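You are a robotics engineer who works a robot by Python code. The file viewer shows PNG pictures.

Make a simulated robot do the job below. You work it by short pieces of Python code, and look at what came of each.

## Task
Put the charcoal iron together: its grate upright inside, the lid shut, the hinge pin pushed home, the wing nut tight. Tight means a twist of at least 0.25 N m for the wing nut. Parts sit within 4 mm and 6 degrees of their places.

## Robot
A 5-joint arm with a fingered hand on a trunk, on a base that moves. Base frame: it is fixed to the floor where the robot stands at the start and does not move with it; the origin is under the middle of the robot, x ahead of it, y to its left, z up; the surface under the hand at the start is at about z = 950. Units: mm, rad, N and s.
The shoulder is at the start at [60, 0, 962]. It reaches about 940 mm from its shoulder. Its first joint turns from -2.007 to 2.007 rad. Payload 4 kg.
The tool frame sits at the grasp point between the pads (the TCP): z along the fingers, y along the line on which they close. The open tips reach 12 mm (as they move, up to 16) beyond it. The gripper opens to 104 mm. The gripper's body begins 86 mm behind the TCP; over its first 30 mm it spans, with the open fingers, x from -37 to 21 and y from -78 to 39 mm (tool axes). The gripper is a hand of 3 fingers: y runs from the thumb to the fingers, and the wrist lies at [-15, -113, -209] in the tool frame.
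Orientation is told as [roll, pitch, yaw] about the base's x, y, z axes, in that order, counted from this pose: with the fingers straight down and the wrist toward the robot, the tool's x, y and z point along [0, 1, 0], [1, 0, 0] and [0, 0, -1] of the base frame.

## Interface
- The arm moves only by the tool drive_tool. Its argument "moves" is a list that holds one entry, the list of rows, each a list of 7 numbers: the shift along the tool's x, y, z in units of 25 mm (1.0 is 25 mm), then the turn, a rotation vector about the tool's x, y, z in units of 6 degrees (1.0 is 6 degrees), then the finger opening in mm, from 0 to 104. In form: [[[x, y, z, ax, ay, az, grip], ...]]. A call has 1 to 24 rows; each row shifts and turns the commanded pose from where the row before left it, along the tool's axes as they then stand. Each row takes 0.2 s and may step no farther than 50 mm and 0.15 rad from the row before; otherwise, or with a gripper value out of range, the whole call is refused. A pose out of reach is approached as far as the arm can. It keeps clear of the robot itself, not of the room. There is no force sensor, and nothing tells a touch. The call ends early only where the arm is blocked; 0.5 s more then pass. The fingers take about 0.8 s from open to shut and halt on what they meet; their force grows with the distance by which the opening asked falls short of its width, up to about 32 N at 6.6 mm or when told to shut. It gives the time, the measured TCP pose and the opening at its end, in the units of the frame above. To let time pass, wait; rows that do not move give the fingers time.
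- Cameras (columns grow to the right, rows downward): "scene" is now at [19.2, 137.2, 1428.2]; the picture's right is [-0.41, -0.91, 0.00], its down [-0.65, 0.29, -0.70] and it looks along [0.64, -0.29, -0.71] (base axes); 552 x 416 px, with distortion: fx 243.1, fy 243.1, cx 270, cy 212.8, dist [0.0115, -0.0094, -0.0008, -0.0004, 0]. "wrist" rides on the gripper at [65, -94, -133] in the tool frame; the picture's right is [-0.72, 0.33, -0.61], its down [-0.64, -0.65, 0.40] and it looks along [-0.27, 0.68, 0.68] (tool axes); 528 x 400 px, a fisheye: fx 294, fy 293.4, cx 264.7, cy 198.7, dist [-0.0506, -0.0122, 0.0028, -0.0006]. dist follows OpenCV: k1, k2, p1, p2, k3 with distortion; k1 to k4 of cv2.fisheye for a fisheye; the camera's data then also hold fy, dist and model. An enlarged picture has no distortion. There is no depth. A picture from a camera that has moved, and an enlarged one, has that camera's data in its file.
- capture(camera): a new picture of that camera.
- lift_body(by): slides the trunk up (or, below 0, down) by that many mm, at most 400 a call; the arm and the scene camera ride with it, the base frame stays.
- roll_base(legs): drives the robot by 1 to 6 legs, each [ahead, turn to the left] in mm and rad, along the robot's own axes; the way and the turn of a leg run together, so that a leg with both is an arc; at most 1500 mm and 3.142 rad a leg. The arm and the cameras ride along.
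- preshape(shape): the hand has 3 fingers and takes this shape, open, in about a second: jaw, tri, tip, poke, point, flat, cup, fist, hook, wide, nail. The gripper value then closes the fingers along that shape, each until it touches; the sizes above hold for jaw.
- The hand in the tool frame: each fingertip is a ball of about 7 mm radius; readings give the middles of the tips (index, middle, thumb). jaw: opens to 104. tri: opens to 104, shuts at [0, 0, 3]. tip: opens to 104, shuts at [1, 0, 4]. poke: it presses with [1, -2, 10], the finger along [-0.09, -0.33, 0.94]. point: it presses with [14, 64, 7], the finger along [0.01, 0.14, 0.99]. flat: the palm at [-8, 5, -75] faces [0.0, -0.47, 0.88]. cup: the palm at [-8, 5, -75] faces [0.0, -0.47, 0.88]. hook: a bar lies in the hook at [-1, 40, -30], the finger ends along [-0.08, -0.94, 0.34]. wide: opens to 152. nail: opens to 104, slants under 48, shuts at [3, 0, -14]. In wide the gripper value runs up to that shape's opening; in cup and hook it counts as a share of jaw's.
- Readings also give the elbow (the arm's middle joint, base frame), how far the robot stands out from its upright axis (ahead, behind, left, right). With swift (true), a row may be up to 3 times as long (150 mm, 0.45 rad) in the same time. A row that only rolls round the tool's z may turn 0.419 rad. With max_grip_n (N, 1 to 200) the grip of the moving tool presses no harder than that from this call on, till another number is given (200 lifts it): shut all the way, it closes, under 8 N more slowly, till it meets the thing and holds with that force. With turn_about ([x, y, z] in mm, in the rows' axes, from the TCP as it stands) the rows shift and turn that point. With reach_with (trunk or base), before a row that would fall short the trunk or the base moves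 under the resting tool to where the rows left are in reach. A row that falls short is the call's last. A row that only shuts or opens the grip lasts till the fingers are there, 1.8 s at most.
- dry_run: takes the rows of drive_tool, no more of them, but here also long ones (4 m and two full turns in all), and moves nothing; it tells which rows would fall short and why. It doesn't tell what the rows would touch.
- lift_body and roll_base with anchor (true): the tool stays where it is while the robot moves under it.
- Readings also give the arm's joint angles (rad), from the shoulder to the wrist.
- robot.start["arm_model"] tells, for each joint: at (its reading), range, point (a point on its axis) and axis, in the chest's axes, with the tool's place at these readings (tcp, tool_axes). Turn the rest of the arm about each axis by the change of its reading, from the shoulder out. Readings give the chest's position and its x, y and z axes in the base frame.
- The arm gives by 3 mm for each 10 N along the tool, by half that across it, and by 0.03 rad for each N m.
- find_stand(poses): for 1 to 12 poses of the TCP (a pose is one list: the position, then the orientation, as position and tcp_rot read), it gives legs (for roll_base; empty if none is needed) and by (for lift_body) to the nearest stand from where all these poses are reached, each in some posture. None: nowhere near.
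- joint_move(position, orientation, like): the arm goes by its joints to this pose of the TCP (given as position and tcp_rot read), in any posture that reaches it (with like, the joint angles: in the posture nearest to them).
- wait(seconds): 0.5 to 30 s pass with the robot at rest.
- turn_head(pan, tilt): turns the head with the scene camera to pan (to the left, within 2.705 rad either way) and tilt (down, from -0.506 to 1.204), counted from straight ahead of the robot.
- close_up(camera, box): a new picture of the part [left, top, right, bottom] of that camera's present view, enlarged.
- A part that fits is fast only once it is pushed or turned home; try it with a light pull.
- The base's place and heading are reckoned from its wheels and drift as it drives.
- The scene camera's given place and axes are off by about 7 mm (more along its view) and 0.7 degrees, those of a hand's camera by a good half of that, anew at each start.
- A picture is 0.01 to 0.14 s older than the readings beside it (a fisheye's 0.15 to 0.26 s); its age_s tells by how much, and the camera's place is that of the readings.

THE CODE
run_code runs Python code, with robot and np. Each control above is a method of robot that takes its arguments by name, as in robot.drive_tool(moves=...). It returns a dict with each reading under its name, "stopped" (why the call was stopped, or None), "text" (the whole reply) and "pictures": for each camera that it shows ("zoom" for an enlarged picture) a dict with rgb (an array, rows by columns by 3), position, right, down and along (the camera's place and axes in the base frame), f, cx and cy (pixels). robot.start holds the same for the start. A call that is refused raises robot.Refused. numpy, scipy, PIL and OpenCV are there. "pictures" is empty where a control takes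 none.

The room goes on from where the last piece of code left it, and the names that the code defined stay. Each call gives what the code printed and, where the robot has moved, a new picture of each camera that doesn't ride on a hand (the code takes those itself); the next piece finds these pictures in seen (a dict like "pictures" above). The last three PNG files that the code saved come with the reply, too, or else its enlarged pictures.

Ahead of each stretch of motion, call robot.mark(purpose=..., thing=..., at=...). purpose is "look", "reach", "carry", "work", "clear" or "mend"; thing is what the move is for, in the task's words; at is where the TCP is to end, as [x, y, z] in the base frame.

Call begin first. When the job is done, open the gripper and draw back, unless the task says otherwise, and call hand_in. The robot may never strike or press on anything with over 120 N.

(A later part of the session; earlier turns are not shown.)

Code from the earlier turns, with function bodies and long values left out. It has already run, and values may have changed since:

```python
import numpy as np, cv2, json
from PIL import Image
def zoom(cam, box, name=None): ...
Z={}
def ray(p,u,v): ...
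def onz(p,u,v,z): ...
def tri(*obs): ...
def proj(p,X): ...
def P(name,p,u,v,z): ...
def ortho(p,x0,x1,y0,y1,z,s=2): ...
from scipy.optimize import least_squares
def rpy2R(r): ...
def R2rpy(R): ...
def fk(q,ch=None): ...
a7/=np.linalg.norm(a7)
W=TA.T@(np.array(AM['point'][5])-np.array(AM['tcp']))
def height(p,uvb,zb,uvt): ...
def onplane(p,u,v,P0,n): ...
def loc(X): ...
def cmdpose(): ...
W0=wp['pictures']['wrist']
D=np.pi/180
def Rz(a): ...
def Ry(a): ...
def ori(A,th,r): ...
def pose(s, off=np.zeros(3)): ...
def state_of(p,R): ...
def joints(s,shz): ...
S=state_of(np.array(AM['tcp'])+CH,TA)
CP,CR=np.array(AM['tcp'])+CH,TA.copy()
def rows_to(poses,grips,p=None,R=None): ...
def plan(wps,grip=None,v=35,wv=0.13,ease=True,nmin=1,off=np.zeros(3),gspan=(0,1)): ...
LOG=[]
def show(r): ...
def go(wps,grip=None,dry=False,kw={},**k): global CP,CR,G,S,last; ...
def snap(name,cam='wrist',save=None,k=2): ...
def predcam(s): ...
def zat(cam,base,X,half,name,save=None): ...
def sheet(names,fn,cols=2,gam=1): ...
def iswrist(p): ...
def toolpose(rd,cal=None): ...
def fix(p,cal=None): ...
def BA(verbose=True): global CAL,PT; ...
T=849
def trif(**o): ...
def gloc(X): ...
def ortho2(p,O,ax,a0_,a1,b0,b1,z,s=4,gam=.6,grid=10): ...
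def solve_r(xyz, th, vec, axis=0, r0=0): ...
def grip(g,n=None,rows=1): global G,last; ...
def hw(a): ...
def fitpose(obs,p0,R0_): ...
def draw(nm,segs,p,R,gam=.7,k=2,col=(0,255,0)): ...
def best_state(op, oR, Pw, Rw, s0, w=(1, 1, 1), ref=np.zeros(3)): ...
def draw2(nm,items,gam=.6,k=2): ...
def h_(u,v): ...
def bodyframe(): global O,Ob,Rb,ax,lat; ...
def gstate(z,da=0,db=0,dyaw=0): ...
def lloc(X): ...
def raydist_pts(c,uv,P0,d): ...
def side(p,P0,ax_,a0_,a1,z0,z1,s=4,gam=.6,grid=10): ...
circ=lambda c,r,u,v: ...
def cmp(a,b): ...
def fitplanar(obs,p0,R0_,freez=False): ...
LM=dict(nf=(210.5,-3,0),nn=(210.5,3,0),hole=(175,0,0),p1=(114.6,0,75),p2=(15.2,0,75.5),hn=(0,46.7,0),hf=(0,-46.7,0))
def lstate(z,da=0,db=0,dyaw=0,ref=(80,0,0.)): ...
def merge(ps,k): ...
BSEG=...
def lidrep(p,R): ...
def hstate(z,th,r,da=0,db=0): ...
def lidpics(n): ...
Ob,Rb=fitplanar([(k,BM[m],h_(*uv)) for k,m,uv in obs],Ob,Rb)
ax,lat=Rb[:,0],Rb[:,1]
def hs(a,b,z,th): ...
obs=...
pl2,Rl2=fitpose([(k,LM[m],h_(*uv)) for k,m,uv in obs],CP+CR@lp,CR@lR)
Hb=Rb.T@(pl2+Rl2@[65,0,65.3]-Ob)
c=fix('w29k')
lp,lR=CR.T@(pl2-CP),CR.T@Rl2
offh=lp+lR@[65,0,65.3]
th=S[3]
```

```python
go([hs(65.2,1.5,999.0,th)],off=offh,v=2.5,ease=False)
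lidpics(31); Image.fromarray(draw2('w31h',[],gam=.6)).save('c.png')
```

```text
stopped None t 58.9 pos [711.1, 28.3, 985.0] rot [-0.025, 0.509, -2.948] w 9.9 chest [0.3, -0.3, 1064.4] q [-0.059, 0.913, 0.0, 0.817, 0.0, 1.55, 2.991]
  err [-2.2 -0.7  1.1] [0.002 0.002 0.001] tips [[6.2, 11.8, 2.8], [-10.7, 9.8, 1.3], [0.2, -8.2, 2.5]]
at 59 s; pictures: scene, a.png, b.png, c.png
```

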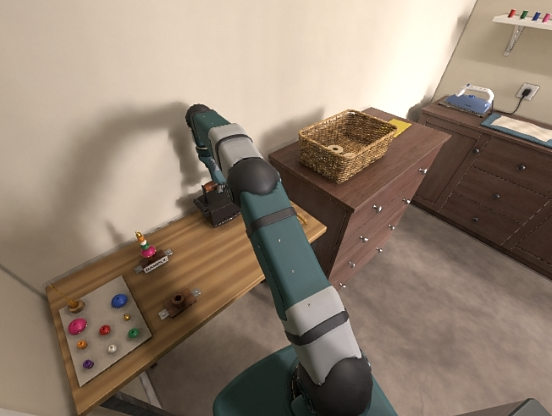

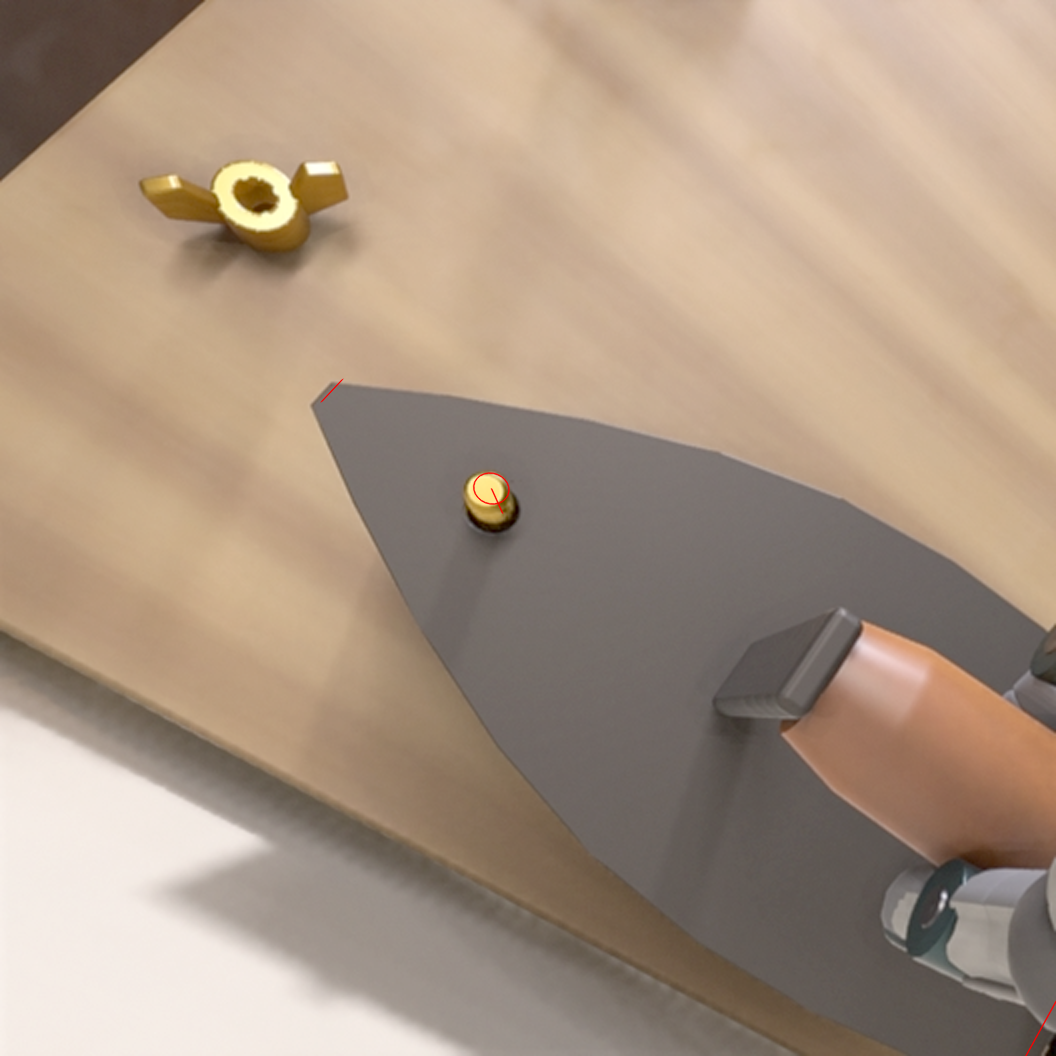

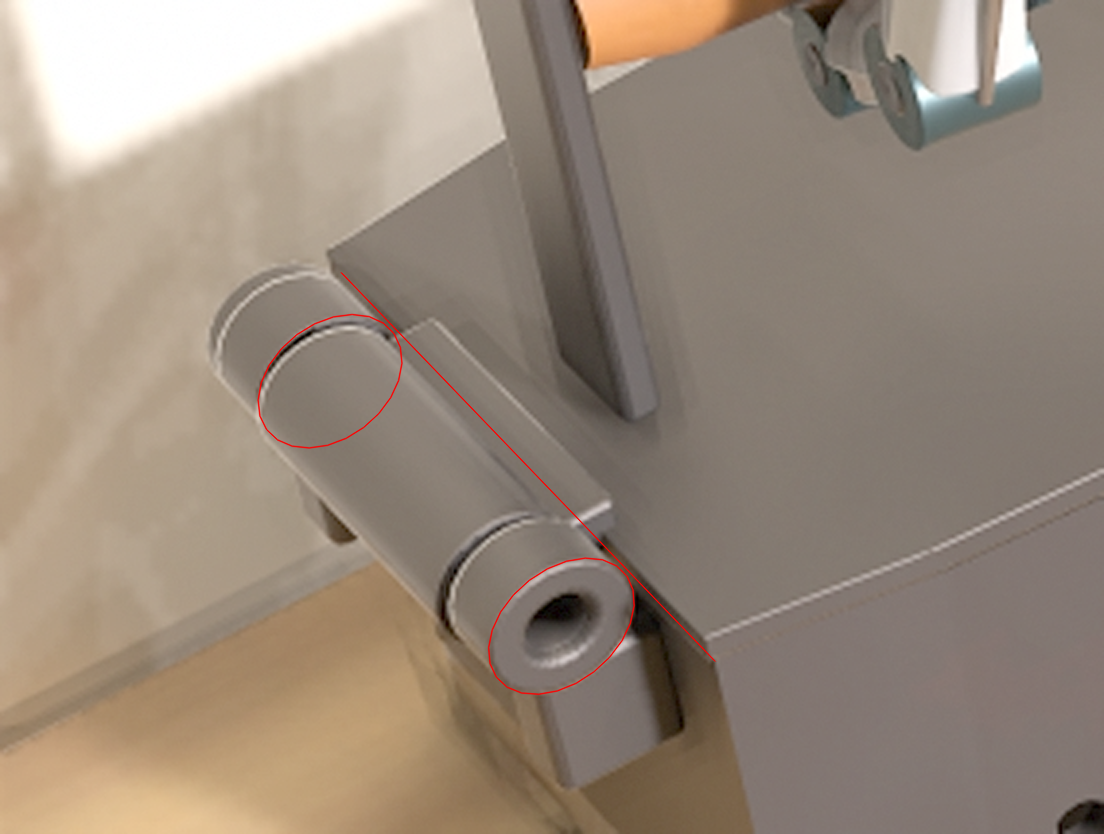

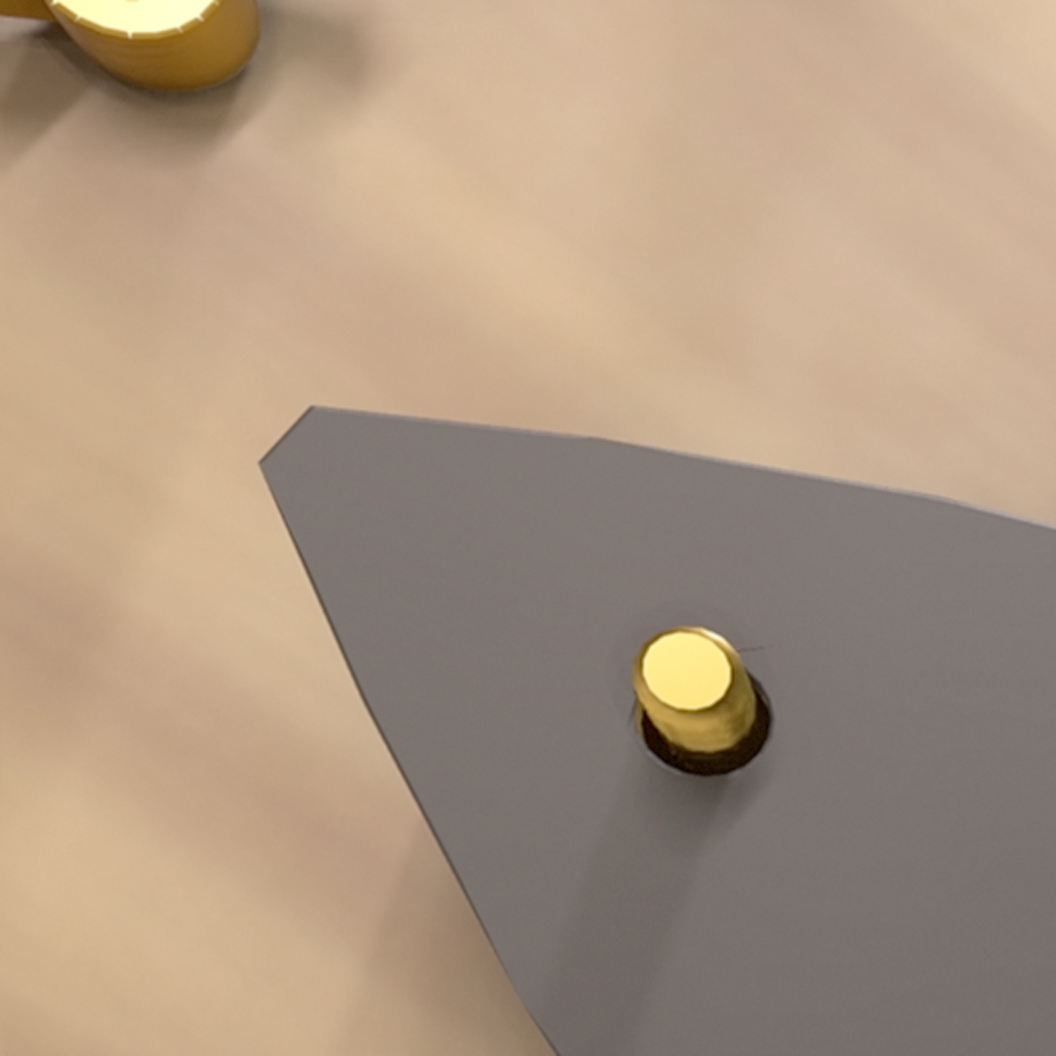

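```python
def line_from_sil(items,P0,d0):
    # cylinder axis from pairs of silhouette points: (picture, uv) lists
    pass
tipP=PT['pintip']; print('tip',tipP)
# shaft silhouettes and head corners in three views
c1,c2,c3=fix('w1pin'),fix('w12pin'),fix('p2')
sil=[(c1,(811-528,184),1,4),(c1,(828-528,172),-1,4),(c1,(901-528,329),1,4),(c1,(921-528,320),-1,4),
     (c2,h_(487,402),1,4),(c2,h_(543,450),-1,4),(c2,h_(112,858),1,4),(c2,h_(166,922),-1,4),(c3,(345,272),1,4),(c3,(397,265),-1,4)]
hd=[(c1,(776-528,148)),(c1,(794-528,185)),(c1,(818-528,131)),(c1,(836-528,160)),(c2,h_(534,279)),(c2,h_(464,364)),(c2,h_(654,385)),(c2,h_(581,481)),(c3,(153,139)),(c3,(183,165)),(c3,(198,92)),(c3,(228,116))]
def res(x):
    P0=np.array([504,x[0],x[1]]); d=np.array([np.cos(x[2]),np.sin(x[2]),x[3]])
    return [abs(raydist_pts(c,uv,P0,d)[1])-x[4] for c,uv,_,_ in sil]+[abs(raydist_pts(c,uv,P0,d)[1])-x[5] for c,uv in hd]
s_=least_squares(res,[-237.4,866,.25,0,4,9],loss='soft_l1',f_scale=.4); print(s_.x,np.round(res(s_.x),1))
x=s_.x; PP=np.array([504,x[0],x[1]]); pd=np.array([np.cos(x[2]),np.sin(x[2]),x[3]])
def along(c,uv):
    o,r=ray(c,*uv); A=np.array([[pd@pd,-pd@r],[pd@r,-r@r]]); return np.linalg.solve(A,[(o-PP)@pd,(o-PP)@r])[0]
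print('head corners',[round(along(c,uv),1) for c,uv in hd])
print('tip',[round(along(c,uv),1) for c,uv in [(c1,(395,346)),(c2,h_(104,933)),(c3,(407,295)),(c2,h_(112,858)),(c2,h_(166,922))]])
pn=np.array([-pd[1],pd[0],0])
def ploc(X): return np.array([(X-PP)@pd,(X-PP)@pn,X[2]]).round(1)
print('cradle top corners',[ploc(trif(**o)[0]) for o in (dict(w1pin=(767-528,214),w12pin=h_(372,317),p2=(153,197)),dict(w1pin=(864-528,149),w12pin=h_(590,522),p2=(274,130)),dict(w1pin=(933-528,261),w12pin=h_(329,849),p2=(407,229)),dict(w1pin=(839-528,327),w12pin=h_(100,651),p2=(283,298)))])
print('table edge',ploc(onz(c2,*h_(700,605),T)))
Z['w0']=dict(W0,rd=robot.start)
print('cabinet corners',ploc(trif(wnut=(353,84),w1=h_(419,109))[0]),ploc(trif(wpin=(472,181),s1hand=(445,366))[0]), ploc(onz(fix('wpin'),472,181,945)))
print('basket corner',ploc(trif(w0=h_(308,243),w1=h_(634,80))[0]))
Image.fromarray(draw2('w1pin',[([[[t,0,0] for t in (0,85)]],PP,np.stack([pd,pn,[0,0,1]],1),(0,255,0))])).save('a.png')
```

```text
tip [ 503.564 -237.537  866.084]
[-238.384  864.913    0.248    0.006    3.651    7.715] [-0.3 -0.3 -0.2 -0.1  0.  -0.3  0.1  0.1  0.6  0.5 -0.8  0.5 -0.1 -0.1  0.1  0.1 -0.1  0.2 -0.4  0.1  0.2 -0. ]
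head corners [np.float64(79.6), np.float64(66.2), np.float64(76.8), np.float64(65.5), np.float64(78.3), np.float64(66.5), np.float64(79.0), np.float64(66.3), np.float64(79.1), np.float64(68.1), np.float64(77.2), np.float64(66.6)]
tip [np.float64(-0.8), np.float64(-0.6), np.float64(0.7), np.float64(4.8), np.float64(4.8)]
cradle top corners [array([ 63.2,  20.1, 861.4]), array([ 63.2, -19. , 861.7]), array([ 18.9, -18.9, 861.7]), array([ 19.7,  19.7, 861.4])]
table edge [ 64.5 -52.4 849. ]
cabinet corners [349.1 -90.1 949.4] [ -16.6  -33.  1069.5] [ -95.4 -112.1  945. ]
basket corner [ 236.9 -145.7 1078.6]
at 59 s; pictures: a.png
```

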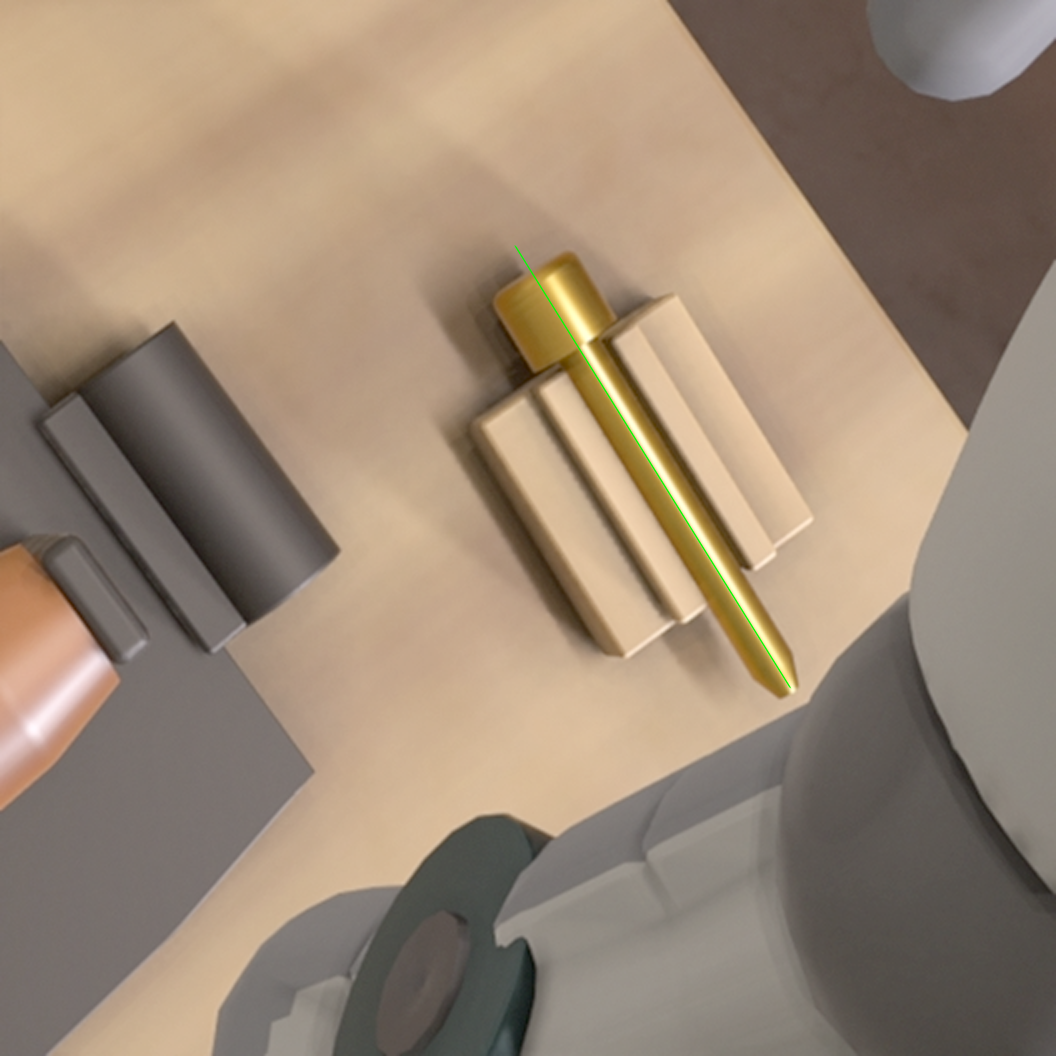

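```python
robot.mark(purpose='clear',thing='lid',at=[672,12,1052])
grip(60,200)
zt=CR[:,2]; s0=S.copy()
go([[*(CP-30*zt),s0[3],s0[4]],[*(CP-62*zt+[-10,-6,14]),s0[3]-2*D,s0[4]-.08]],v=22)
lidpics(32)
robot.mark(purpose='reach',thing='hinge pin',at=(PP+74*pd).round().tolist())
last=robot.preshape(shape='tip'); LOG.append(last); G=104.; show(last); print(last['text'])
b=snap('w33',save='c.png'); sc=robot.capture(camera='scene')['pictures']['scene']; zat('scene',sc,Ob+60*ax+[0,0,1000],55,'s33','a.png');
```

```text
stopped None t 61.0 pos [711.2, 28.6, 984.6] rot [-0.023, 0.507, -2.948] w 59.2 chest [-0.3, -0.9, 1063.5] q [-0.059, 0.916, 0.0, 0.812, 0.0, 1.552, 2.991]
  err [-2.1 -0.4  0.7] [-0.001  0.004  0.   ] tips [[6.0, 37.0, 3.5], [-10.6, 37.1, 3.9], [0.0, -37.6, 3.6]]
stopped None t 62.4 pos [672.9, 16.4, 1052.4] rot [-0.026, 0.549, -2.892] w 59.2 chest [-0.4, -1.0, 1063.4] q [-0.037, 0.679, 0.0, 1.035, 0.0, 1.529, 2.913]
  err [-0.9  0.6  0.4] [ 0.    -0.002  0.001] tips [[6.0, 37.0, 3.5], [-10.6, 37.1, 3.9], [0.0, -37.6, 3.6]]
stopped None t 63.3 pos [672.7, 16.4, 1050.9] rot [-0.026, 0.547, -2.892] w 95.7 chest [-0.3, -0.9, 1063.5] q [-0.037, 0.681, 0.0, 1.031, 0.0, 1.531, 2.915]
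  err [-1.1  0.6 -1.1] [-0.    -0.     0.001] tips [[0.2, 53.6, 3.7], [-9.2, -4.7, -45.1], [0.6, -59.6, 1.2]]
time: 63.3
position: [672.7, 16.4, 1050.9]
tcp_rot: [-0.026, 0.547, -2.892]
width: 95.7
shape: tip
fingertips: [[0.2, 53.6, 3.7], [-9.2, -4.7, -45.1], [0.6, -59.6, 1.2]]
joint angles: [-0.037, 0.681, 0.0, 1.031, 0.0, 1.531, 2.915]
elbow: [304.8, 8.3, 1301.6]
trunk travel left (down, up): [-575.0, 415.0]
robot x, y, heading: [0.3, -0.6, -0.003]
stands out: [736.0, 286.0, 326.0, 326.0]
chest position: [-0.3, -0.9, 1063.5]
chest axes: [[1.0, 0.0, -0.0001], [0.0, 1.0, -0.0001], [0.0001, 0.0001, 1.0]]
head pan, tilt: [-0.424, 0.791]
at 63 s; pictures: scene, b.png, c.png, a.png
```

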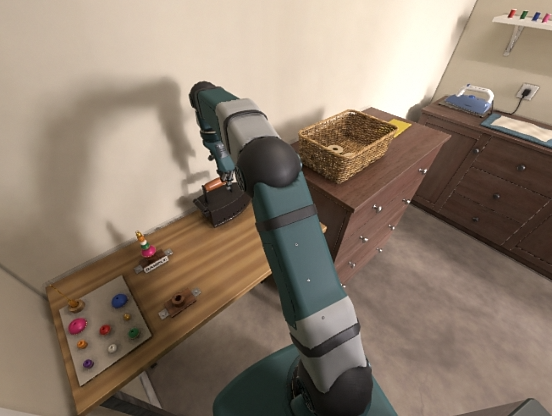

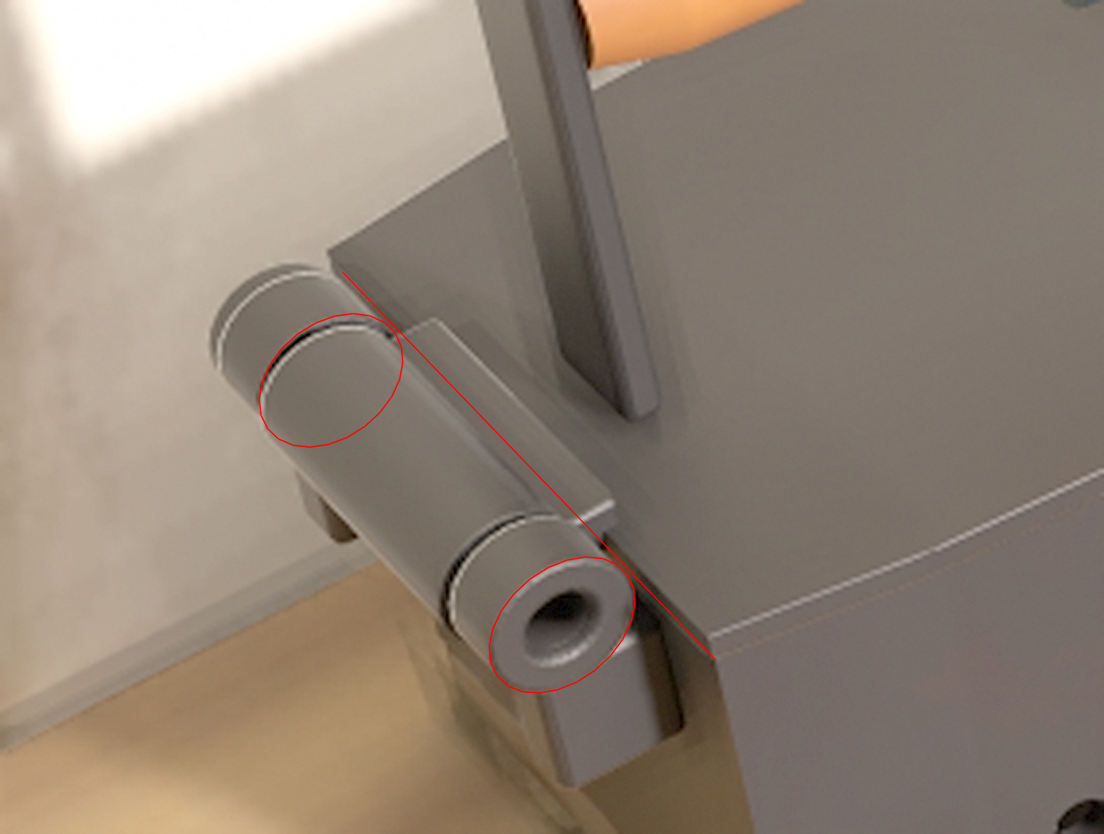

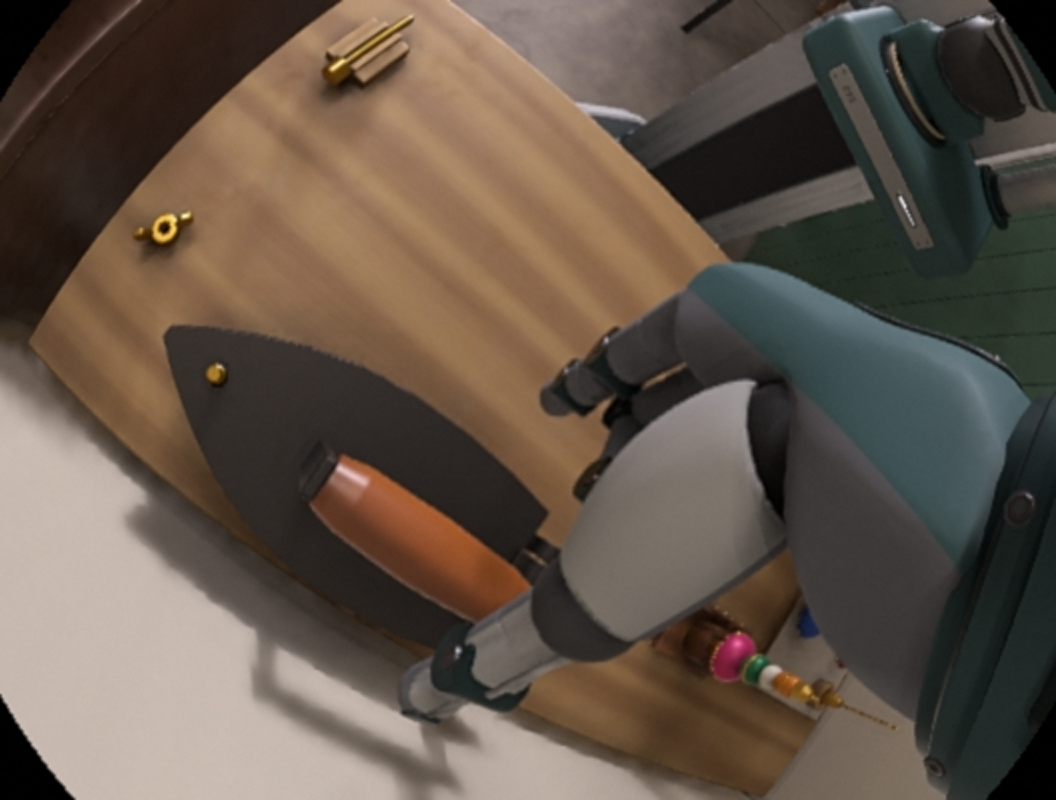

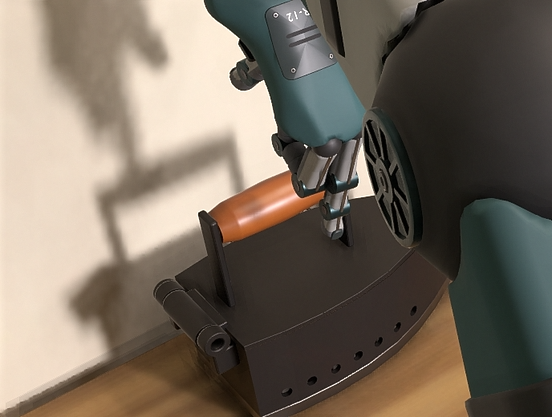

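```python
offp=np.array([0.5,0,3.5]); Pc=PP+73.5*pd; thp=70*D
from scipy.optimize import brentq
rp=brentq(lambda r: pose([*Pc,thp,r],offp)[1][:,1]@pd,.3,1.5); p,R,A=pose([*Pc,thp,rp],offp); print(Pc,rp,R.T,'pin in tool',R.T@pd,'beta',np.arccos(R@a7@pd)/D,joints([*p,thp,rp],1062))
for nm,t in dict(index=[0,20,4],thumb=[0,-20,3],pip=[5,52,-35],back=[0,45,-100],cam=[65,-94,-133],wrist=W).items(): print(nm,ploc(p+R@np.array(t)))
zp=R[:,2]
wps=[[620,-80,1020,86*D,2.1],[585,-185,950,75*D,1.25],[*(Pc-28*zp),thp,rp]]
go(wps,off=offp,grip=30,dry=True)
go(wps,off=offp,grip=30,gspan=(0,.6),wv=.14)
b=snap('w34'); zat('wrist',b,Pc-15*pd,70,'w34p'); sc=robot.capture(camera='scene')['pictures']['scene']; zat('scene',sc,Pc+[0,0,15],30,'s34')
Rp=np.stack([pd,pn,np.cross(pd,pn)],1)
PSEG=[[[0,0,0],[80,0,0]],circ([66.3,0,0],8,[0,1,0],[0,0,1]),circ([80,0,0],8,[0,1,0],[0,0,1]),circ([6,0,0],4,[0,1,0],[0,0,1])]
def tipsegs(nm):
    c=fix(nm); pt,Rt=toolpose(last); out=[]
    for t in last['fingertips']:
        X=pt+Rt@np.array(t); d=X-c['position']; d/=np.linalg.norm(d); u=np.cross(d,[0,0,1]); u/=np.linalg.norm(u); out.append(circ(X,7,u,np.cross(d,u)))
    return (out,np.zeros(3),np.eye(3),(255,255,0))
Image.fromarray(draw2('w34p',[(PSEG,PP,Rp,(0,255,0)),tipsegs('w34p')])).save('a.png');Image.fromarray(draw2('s34',[(PSEG,PP,Rp,(0,255,0)),tipsegs('s34')])).save('b.png')
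```

```text
[ 575.259 -220.372  865.364] 1.0147201676587403 [[ 0.951  0.104  0.29 ]
 [ 0.225 -0.879 -0.421]
 [ 0.211  0.466 -0.859]] pin in tool [0.949 0.    0.314] beta 75.48184433720715 (array([0.48, 0.57, 1.82, 0.4 , 1.01]), 484)
index [ 73.2 -17.9 856.4]
thumb [ 72.9  18.  874.1]
pip [ 65.7 -63.2 877.8]
back [ 40.5 -82.1 935.2]
cam [  91.9   22.1 1041. ]
wrist [  -8.1   20.  1091.4]
17 every row is in reach
fingertips at the last pose, as now bent (base frame): [[579.0, -281.0, 865.0], [547.0, -253.0, 930.0], [556.0, -182.0, 915.0]]
stopped None t 67.1 pos [567.9, -234.8, 891.0] rot [0.324, 0.436, -1.341] w 30.5 chest [-0.4, -0.9, 1063.5] q [0.499, 0.531, 0.0, 1.815, 0.0, 0.447, 1.011]
  err [-0.2  0.3 -1.3] [0.001 0.002 0.006] tips [[-0.4, 22.7, 4.0], [-9.2, -3.5, -47.5], [0.1, -23.4, 2.9]]
at 67 s; pictures: scene, a.png, b.png
```

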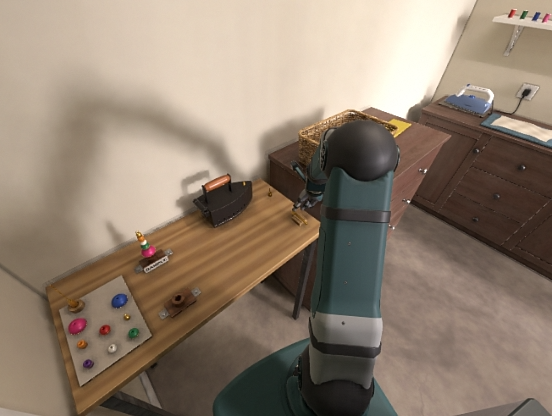

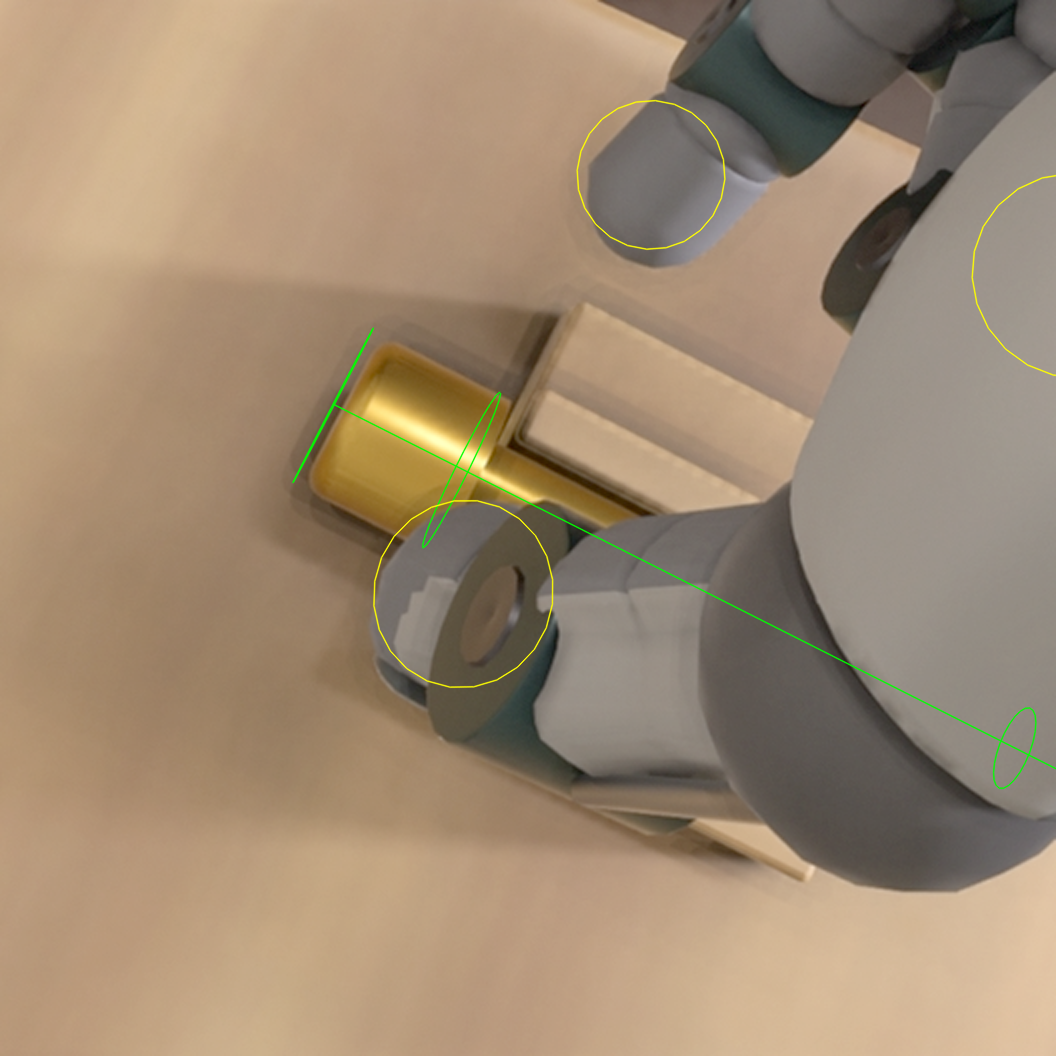

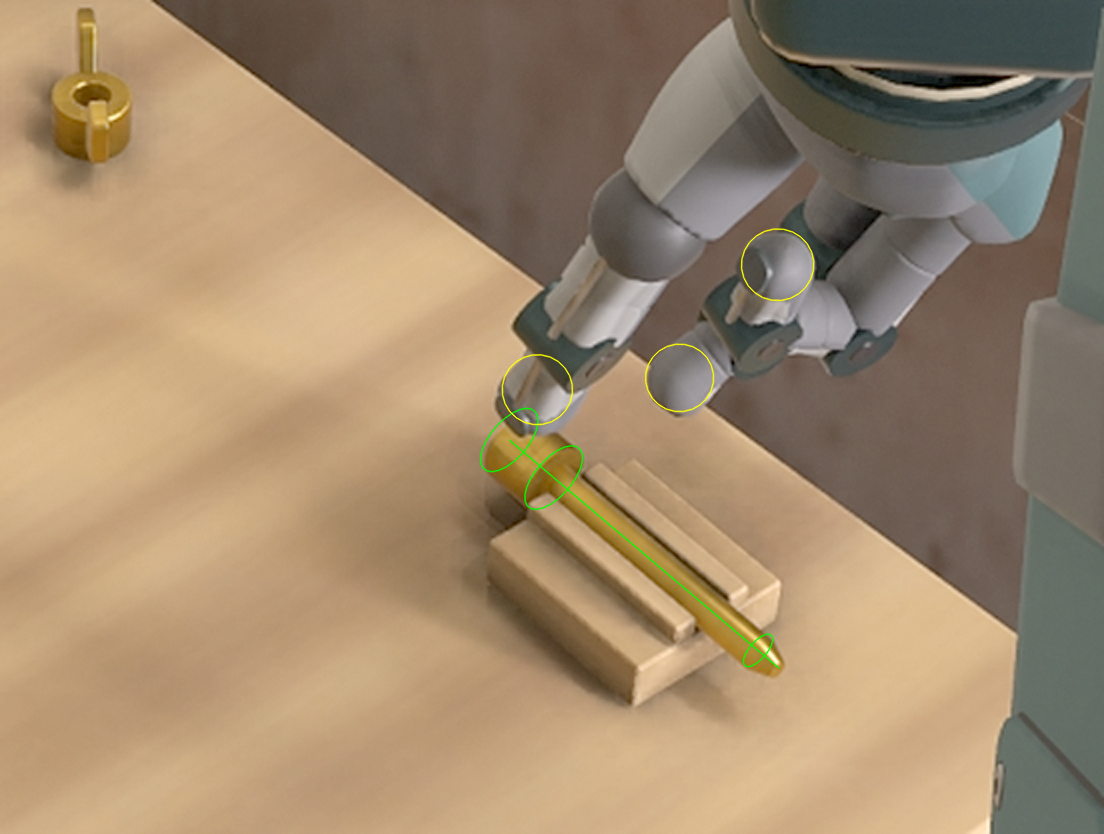

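```python
Pg=PP+73*pd+[0,0,.3]
go([[*(Pg-12*zp+2.5*pd),thp,rp],[*Pg,thp,rp]],off=offp,grip=26,v=10,gspan=(0,.2))
b=snap('w35'); zat('wrist',b,Pc-5*pd,50,'w35p'); sc=robot.capture(camera='scene')['pictures']['scene']; zat('scene',sc,Pc+[0,0,5],22,'s35')
Image.fromarray(draw2('w35p',[(PSEG,PP,Rp,(0,255,0)),tipsegs('w35p')])).save('a.png');Image.fromarray(draw2('s35',[(PSEG,PP,Rp,(0,255,0)),tipsegs('s35')])).save('b.png')
pt,Rt=toolpose(last); print([ploc(pt+Rt@np.array(t)) for t in last['fingertips']])
```

```text
stopped None t 68.3 pos [572.4, -221.8, 870.3] rot [0.328, 0.433, -1.32] w 23.5 chest [-0.5, -1.0, 1063.5] q [0.476, 0.571, 0.0, 1.827, 0.0, 0.391, 1.016]
  err [-1.2  0.4  1.8] [-0.001 -0.002  0.   ] tips [[1.1, 18.5, 4.2], [-9.2, -3.5, -47.5], [-0.3, -21.2, 2.9]]
[array([ 72.8, -15.9, 859.2]), array([ 46.7, -15.2, 909.9]), array([ 71. ,  19.8, 876.6])]
at 68 s; pictures: scene, a.png, b.png
```

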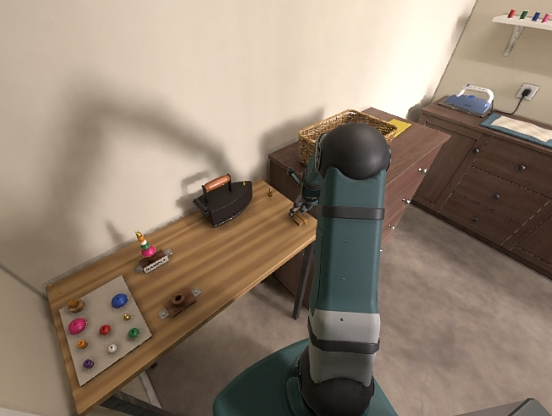

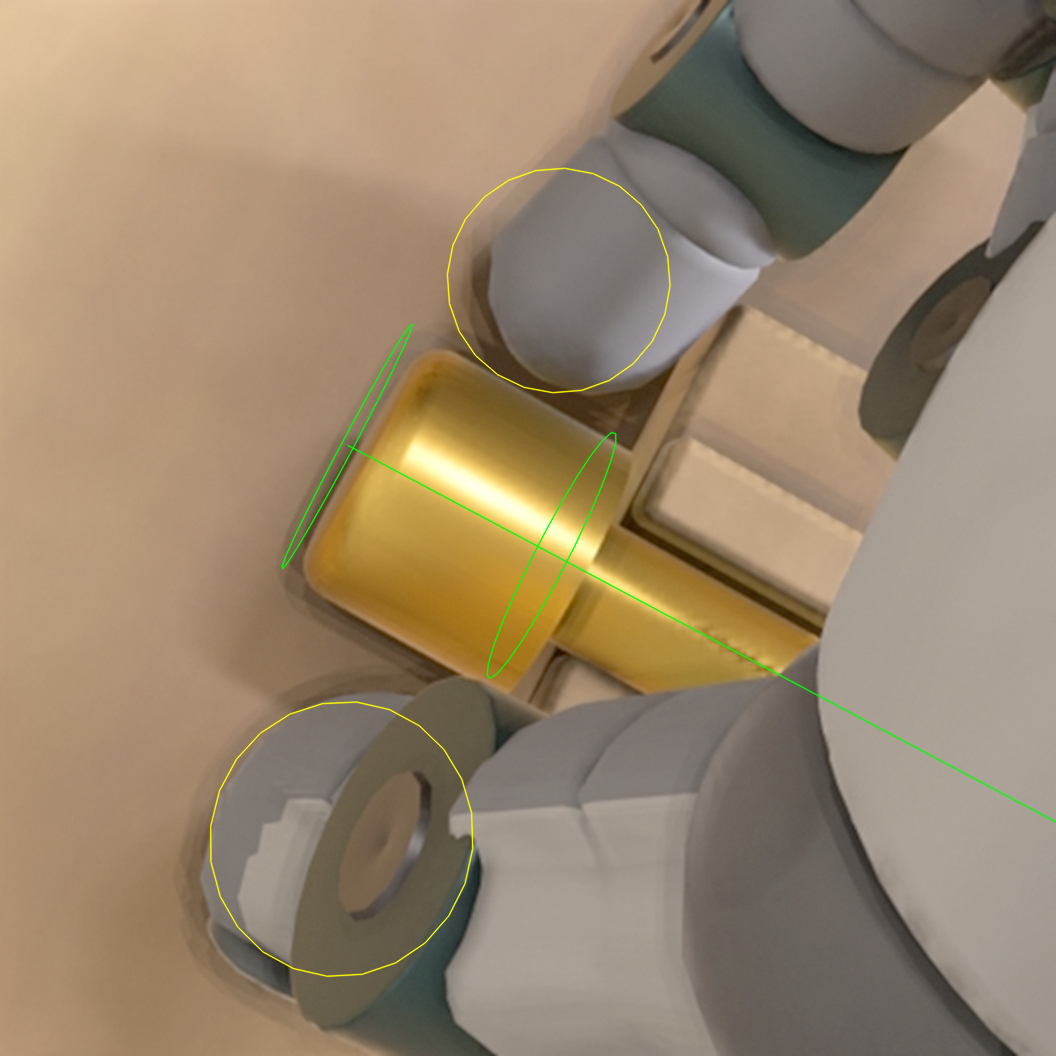

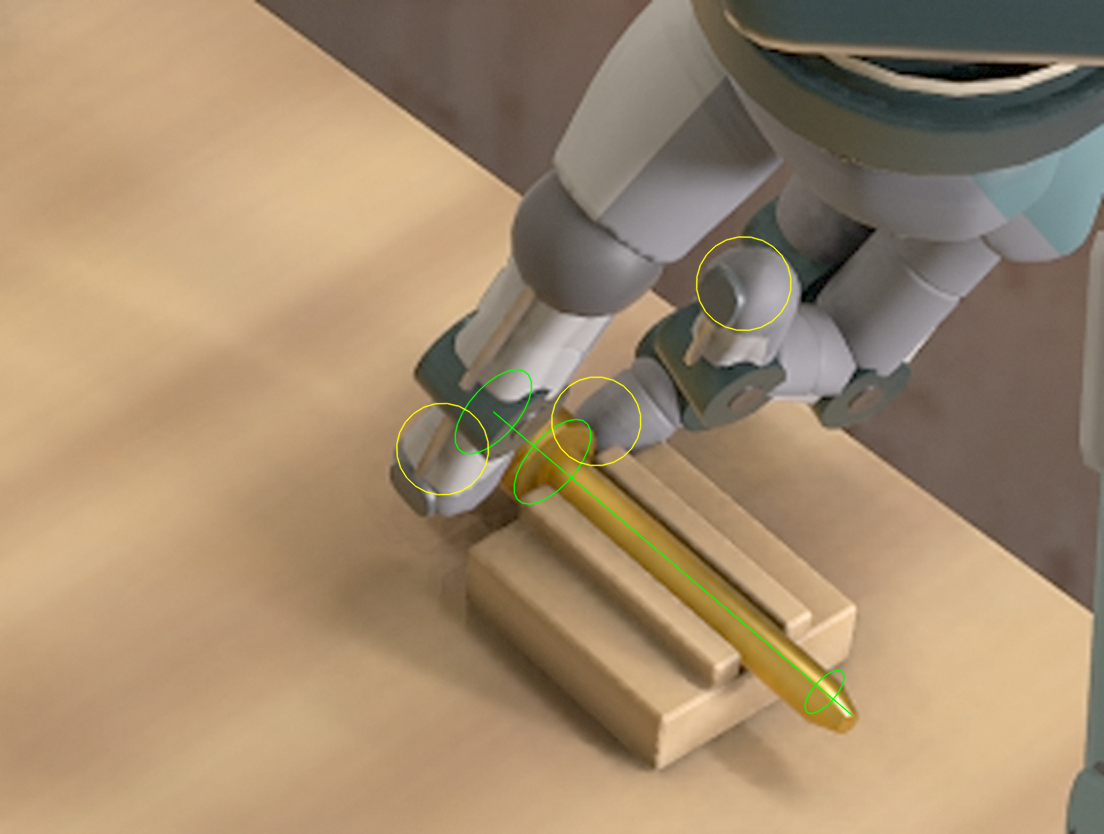

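```python
grip(0,8)
b=snap('w36'); zat('wrist',b,Pc-5*pd,50,'w36p'); sc=robot.capture(camera='scene')['pictures']['scene']; zat('scene',sc,Pc+[0,0,5],22,'s36')
Image.fromarray(draw2('w36p',[(PSEG,PP,Rp,(0,255,0)),tipsegs('w36p')])).save('a.png');Image.fromarray(draw2('s36',[(PSEG,PP,Rp,(0,255,0)),tipsegs('s36')])).save('b.png')
```

```text
stopped None t 69.6 pos [573.4, -222.2, 868.4] rot [0.326, 0.437, -1.322] w 12.1 chest [-0.4, -1.0, 1063.4] q [0.476, 0.572, 0.0, 1.829, 0.0, 0.391, 1.018]
  err [-0.2 -0.  -0.1] [ 0.002  0.001 -0.001] tips [[1.4, 12.0, 4.0], [-8.8, -2.6, -51.1], [-0.1, -14.9, 2.3]]
at 70 s; pictures: scene, a.png, b.png
```

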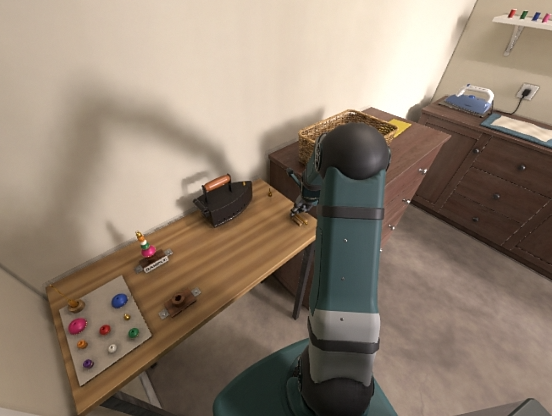

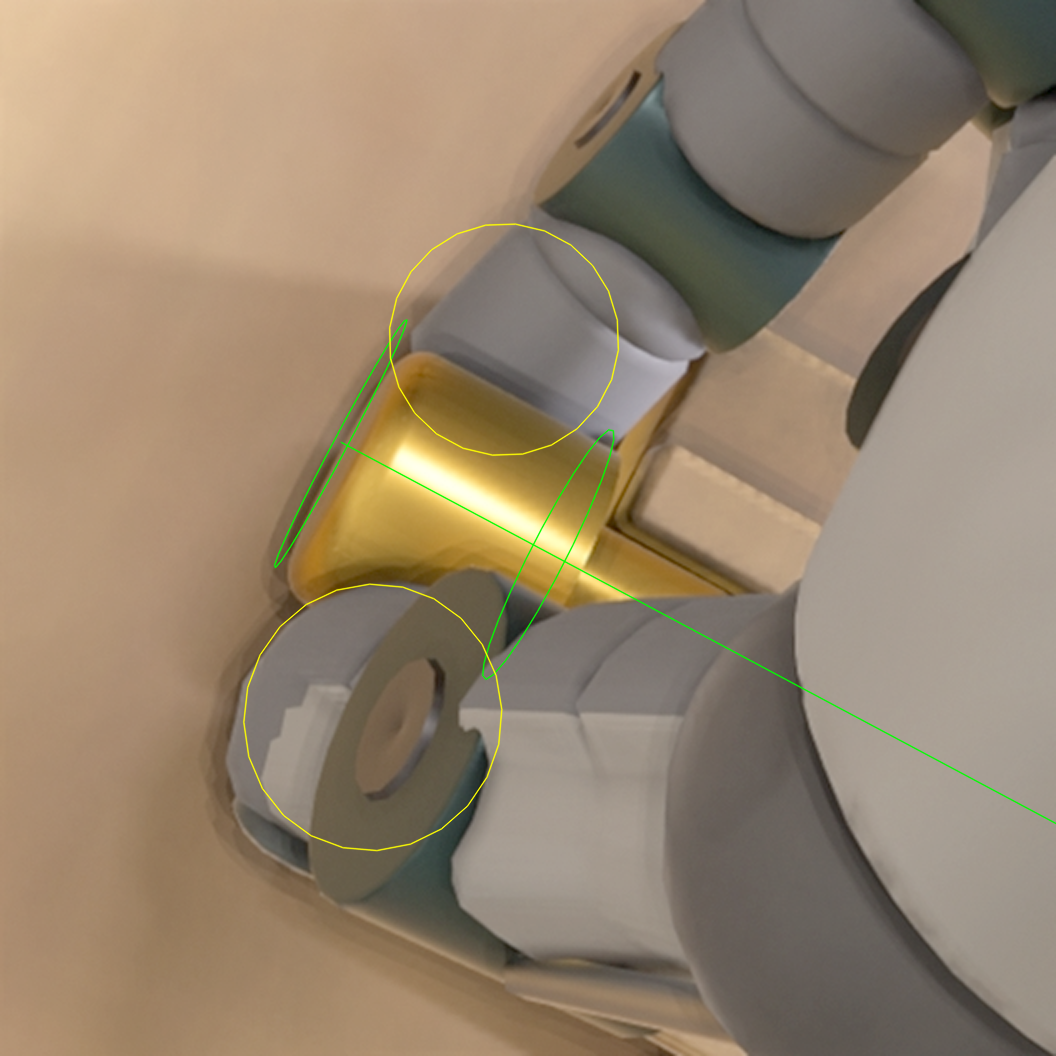

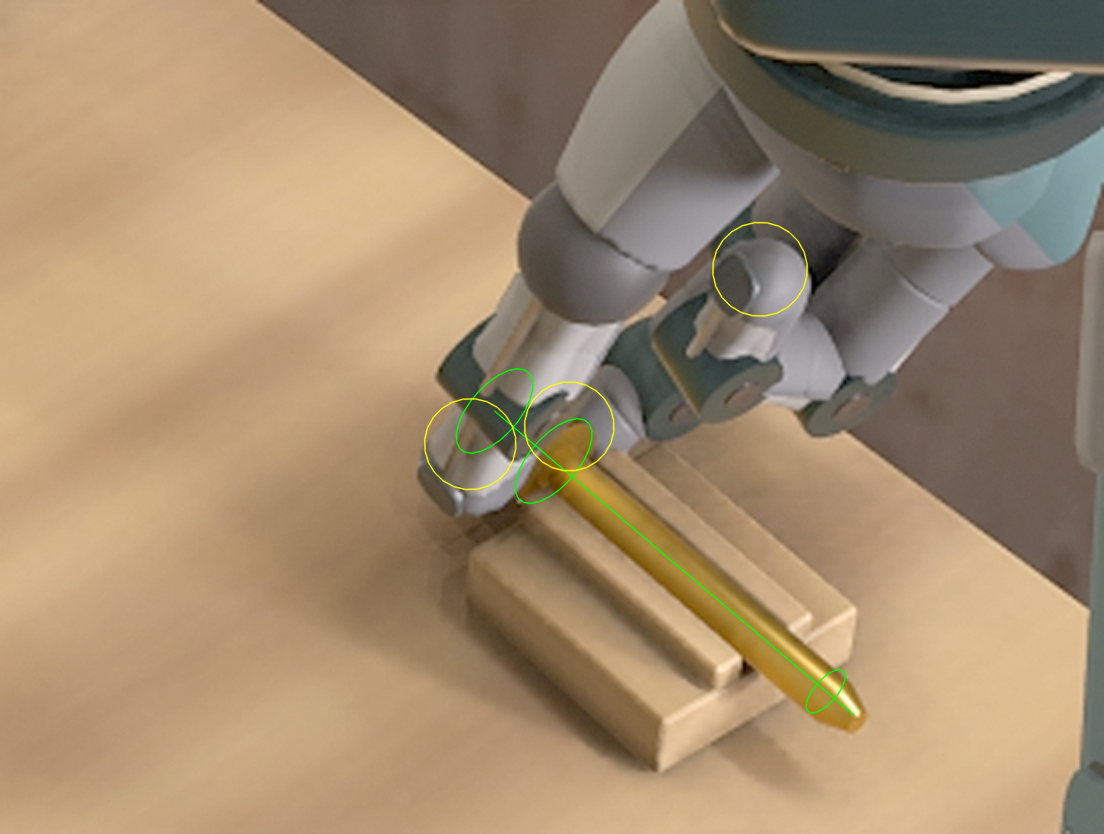

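```python
robot.mark(purpose='carry',thing='hinge pin',at=[575,72,938])
pp_,pR_=CR.T@(PP+[0,0,0]-1*pd-CP),CR.T@Rp
go([[S[0],S[1]+1,S[2]+30,S[3],S[4]]],v=10)
def pinpics(n,half=30,cen=45):
    b=snap('w%d'%n); sc=robot.capture(camera='scene')['pictures']['scene']; p_,R_=CP+CR@pp_,CR@pR_
    zat('wrist',b,p_+R_@[cen,0,0],85,'w%dp'%n); zat('scene',sc,p_+R_@[cen-10,0,0],half,'s%d'%n)
    Image.fromarray(draw2('w%dp'%n,[(PSEG,p_,R_,(0,255,0)),(BSEG,Ob,Rb,(255,0,0))])).save('a.png');Image.fromarray(draw2('s%d'%n,[(PSEG,p_,R_,(0,255,0)),(BSEG,Ob,Rb,(255,0,0))])).save('b.png')
pinpics(37,24)
```

```text
stopped None t 71.0 pos [575.0, -222.4, 897.4] rot [0.327, 0.435, -1.321] w 10.8 chest [-0.4, -1.0, 1063.4] q [0.476, 0.518, 0.0, 1.815, 0.0, 0.459, 1.018]
  err [ 1.4 -1.2 -1.1] [ 0.    -0.001 -0.002] tips [[1.4, 12.0, 4.0], [-8.1, -1.7, -59.2], [-0.1, -14.9, 2.3]]
at 71 s; pictures: scene, a.png, b.png
```

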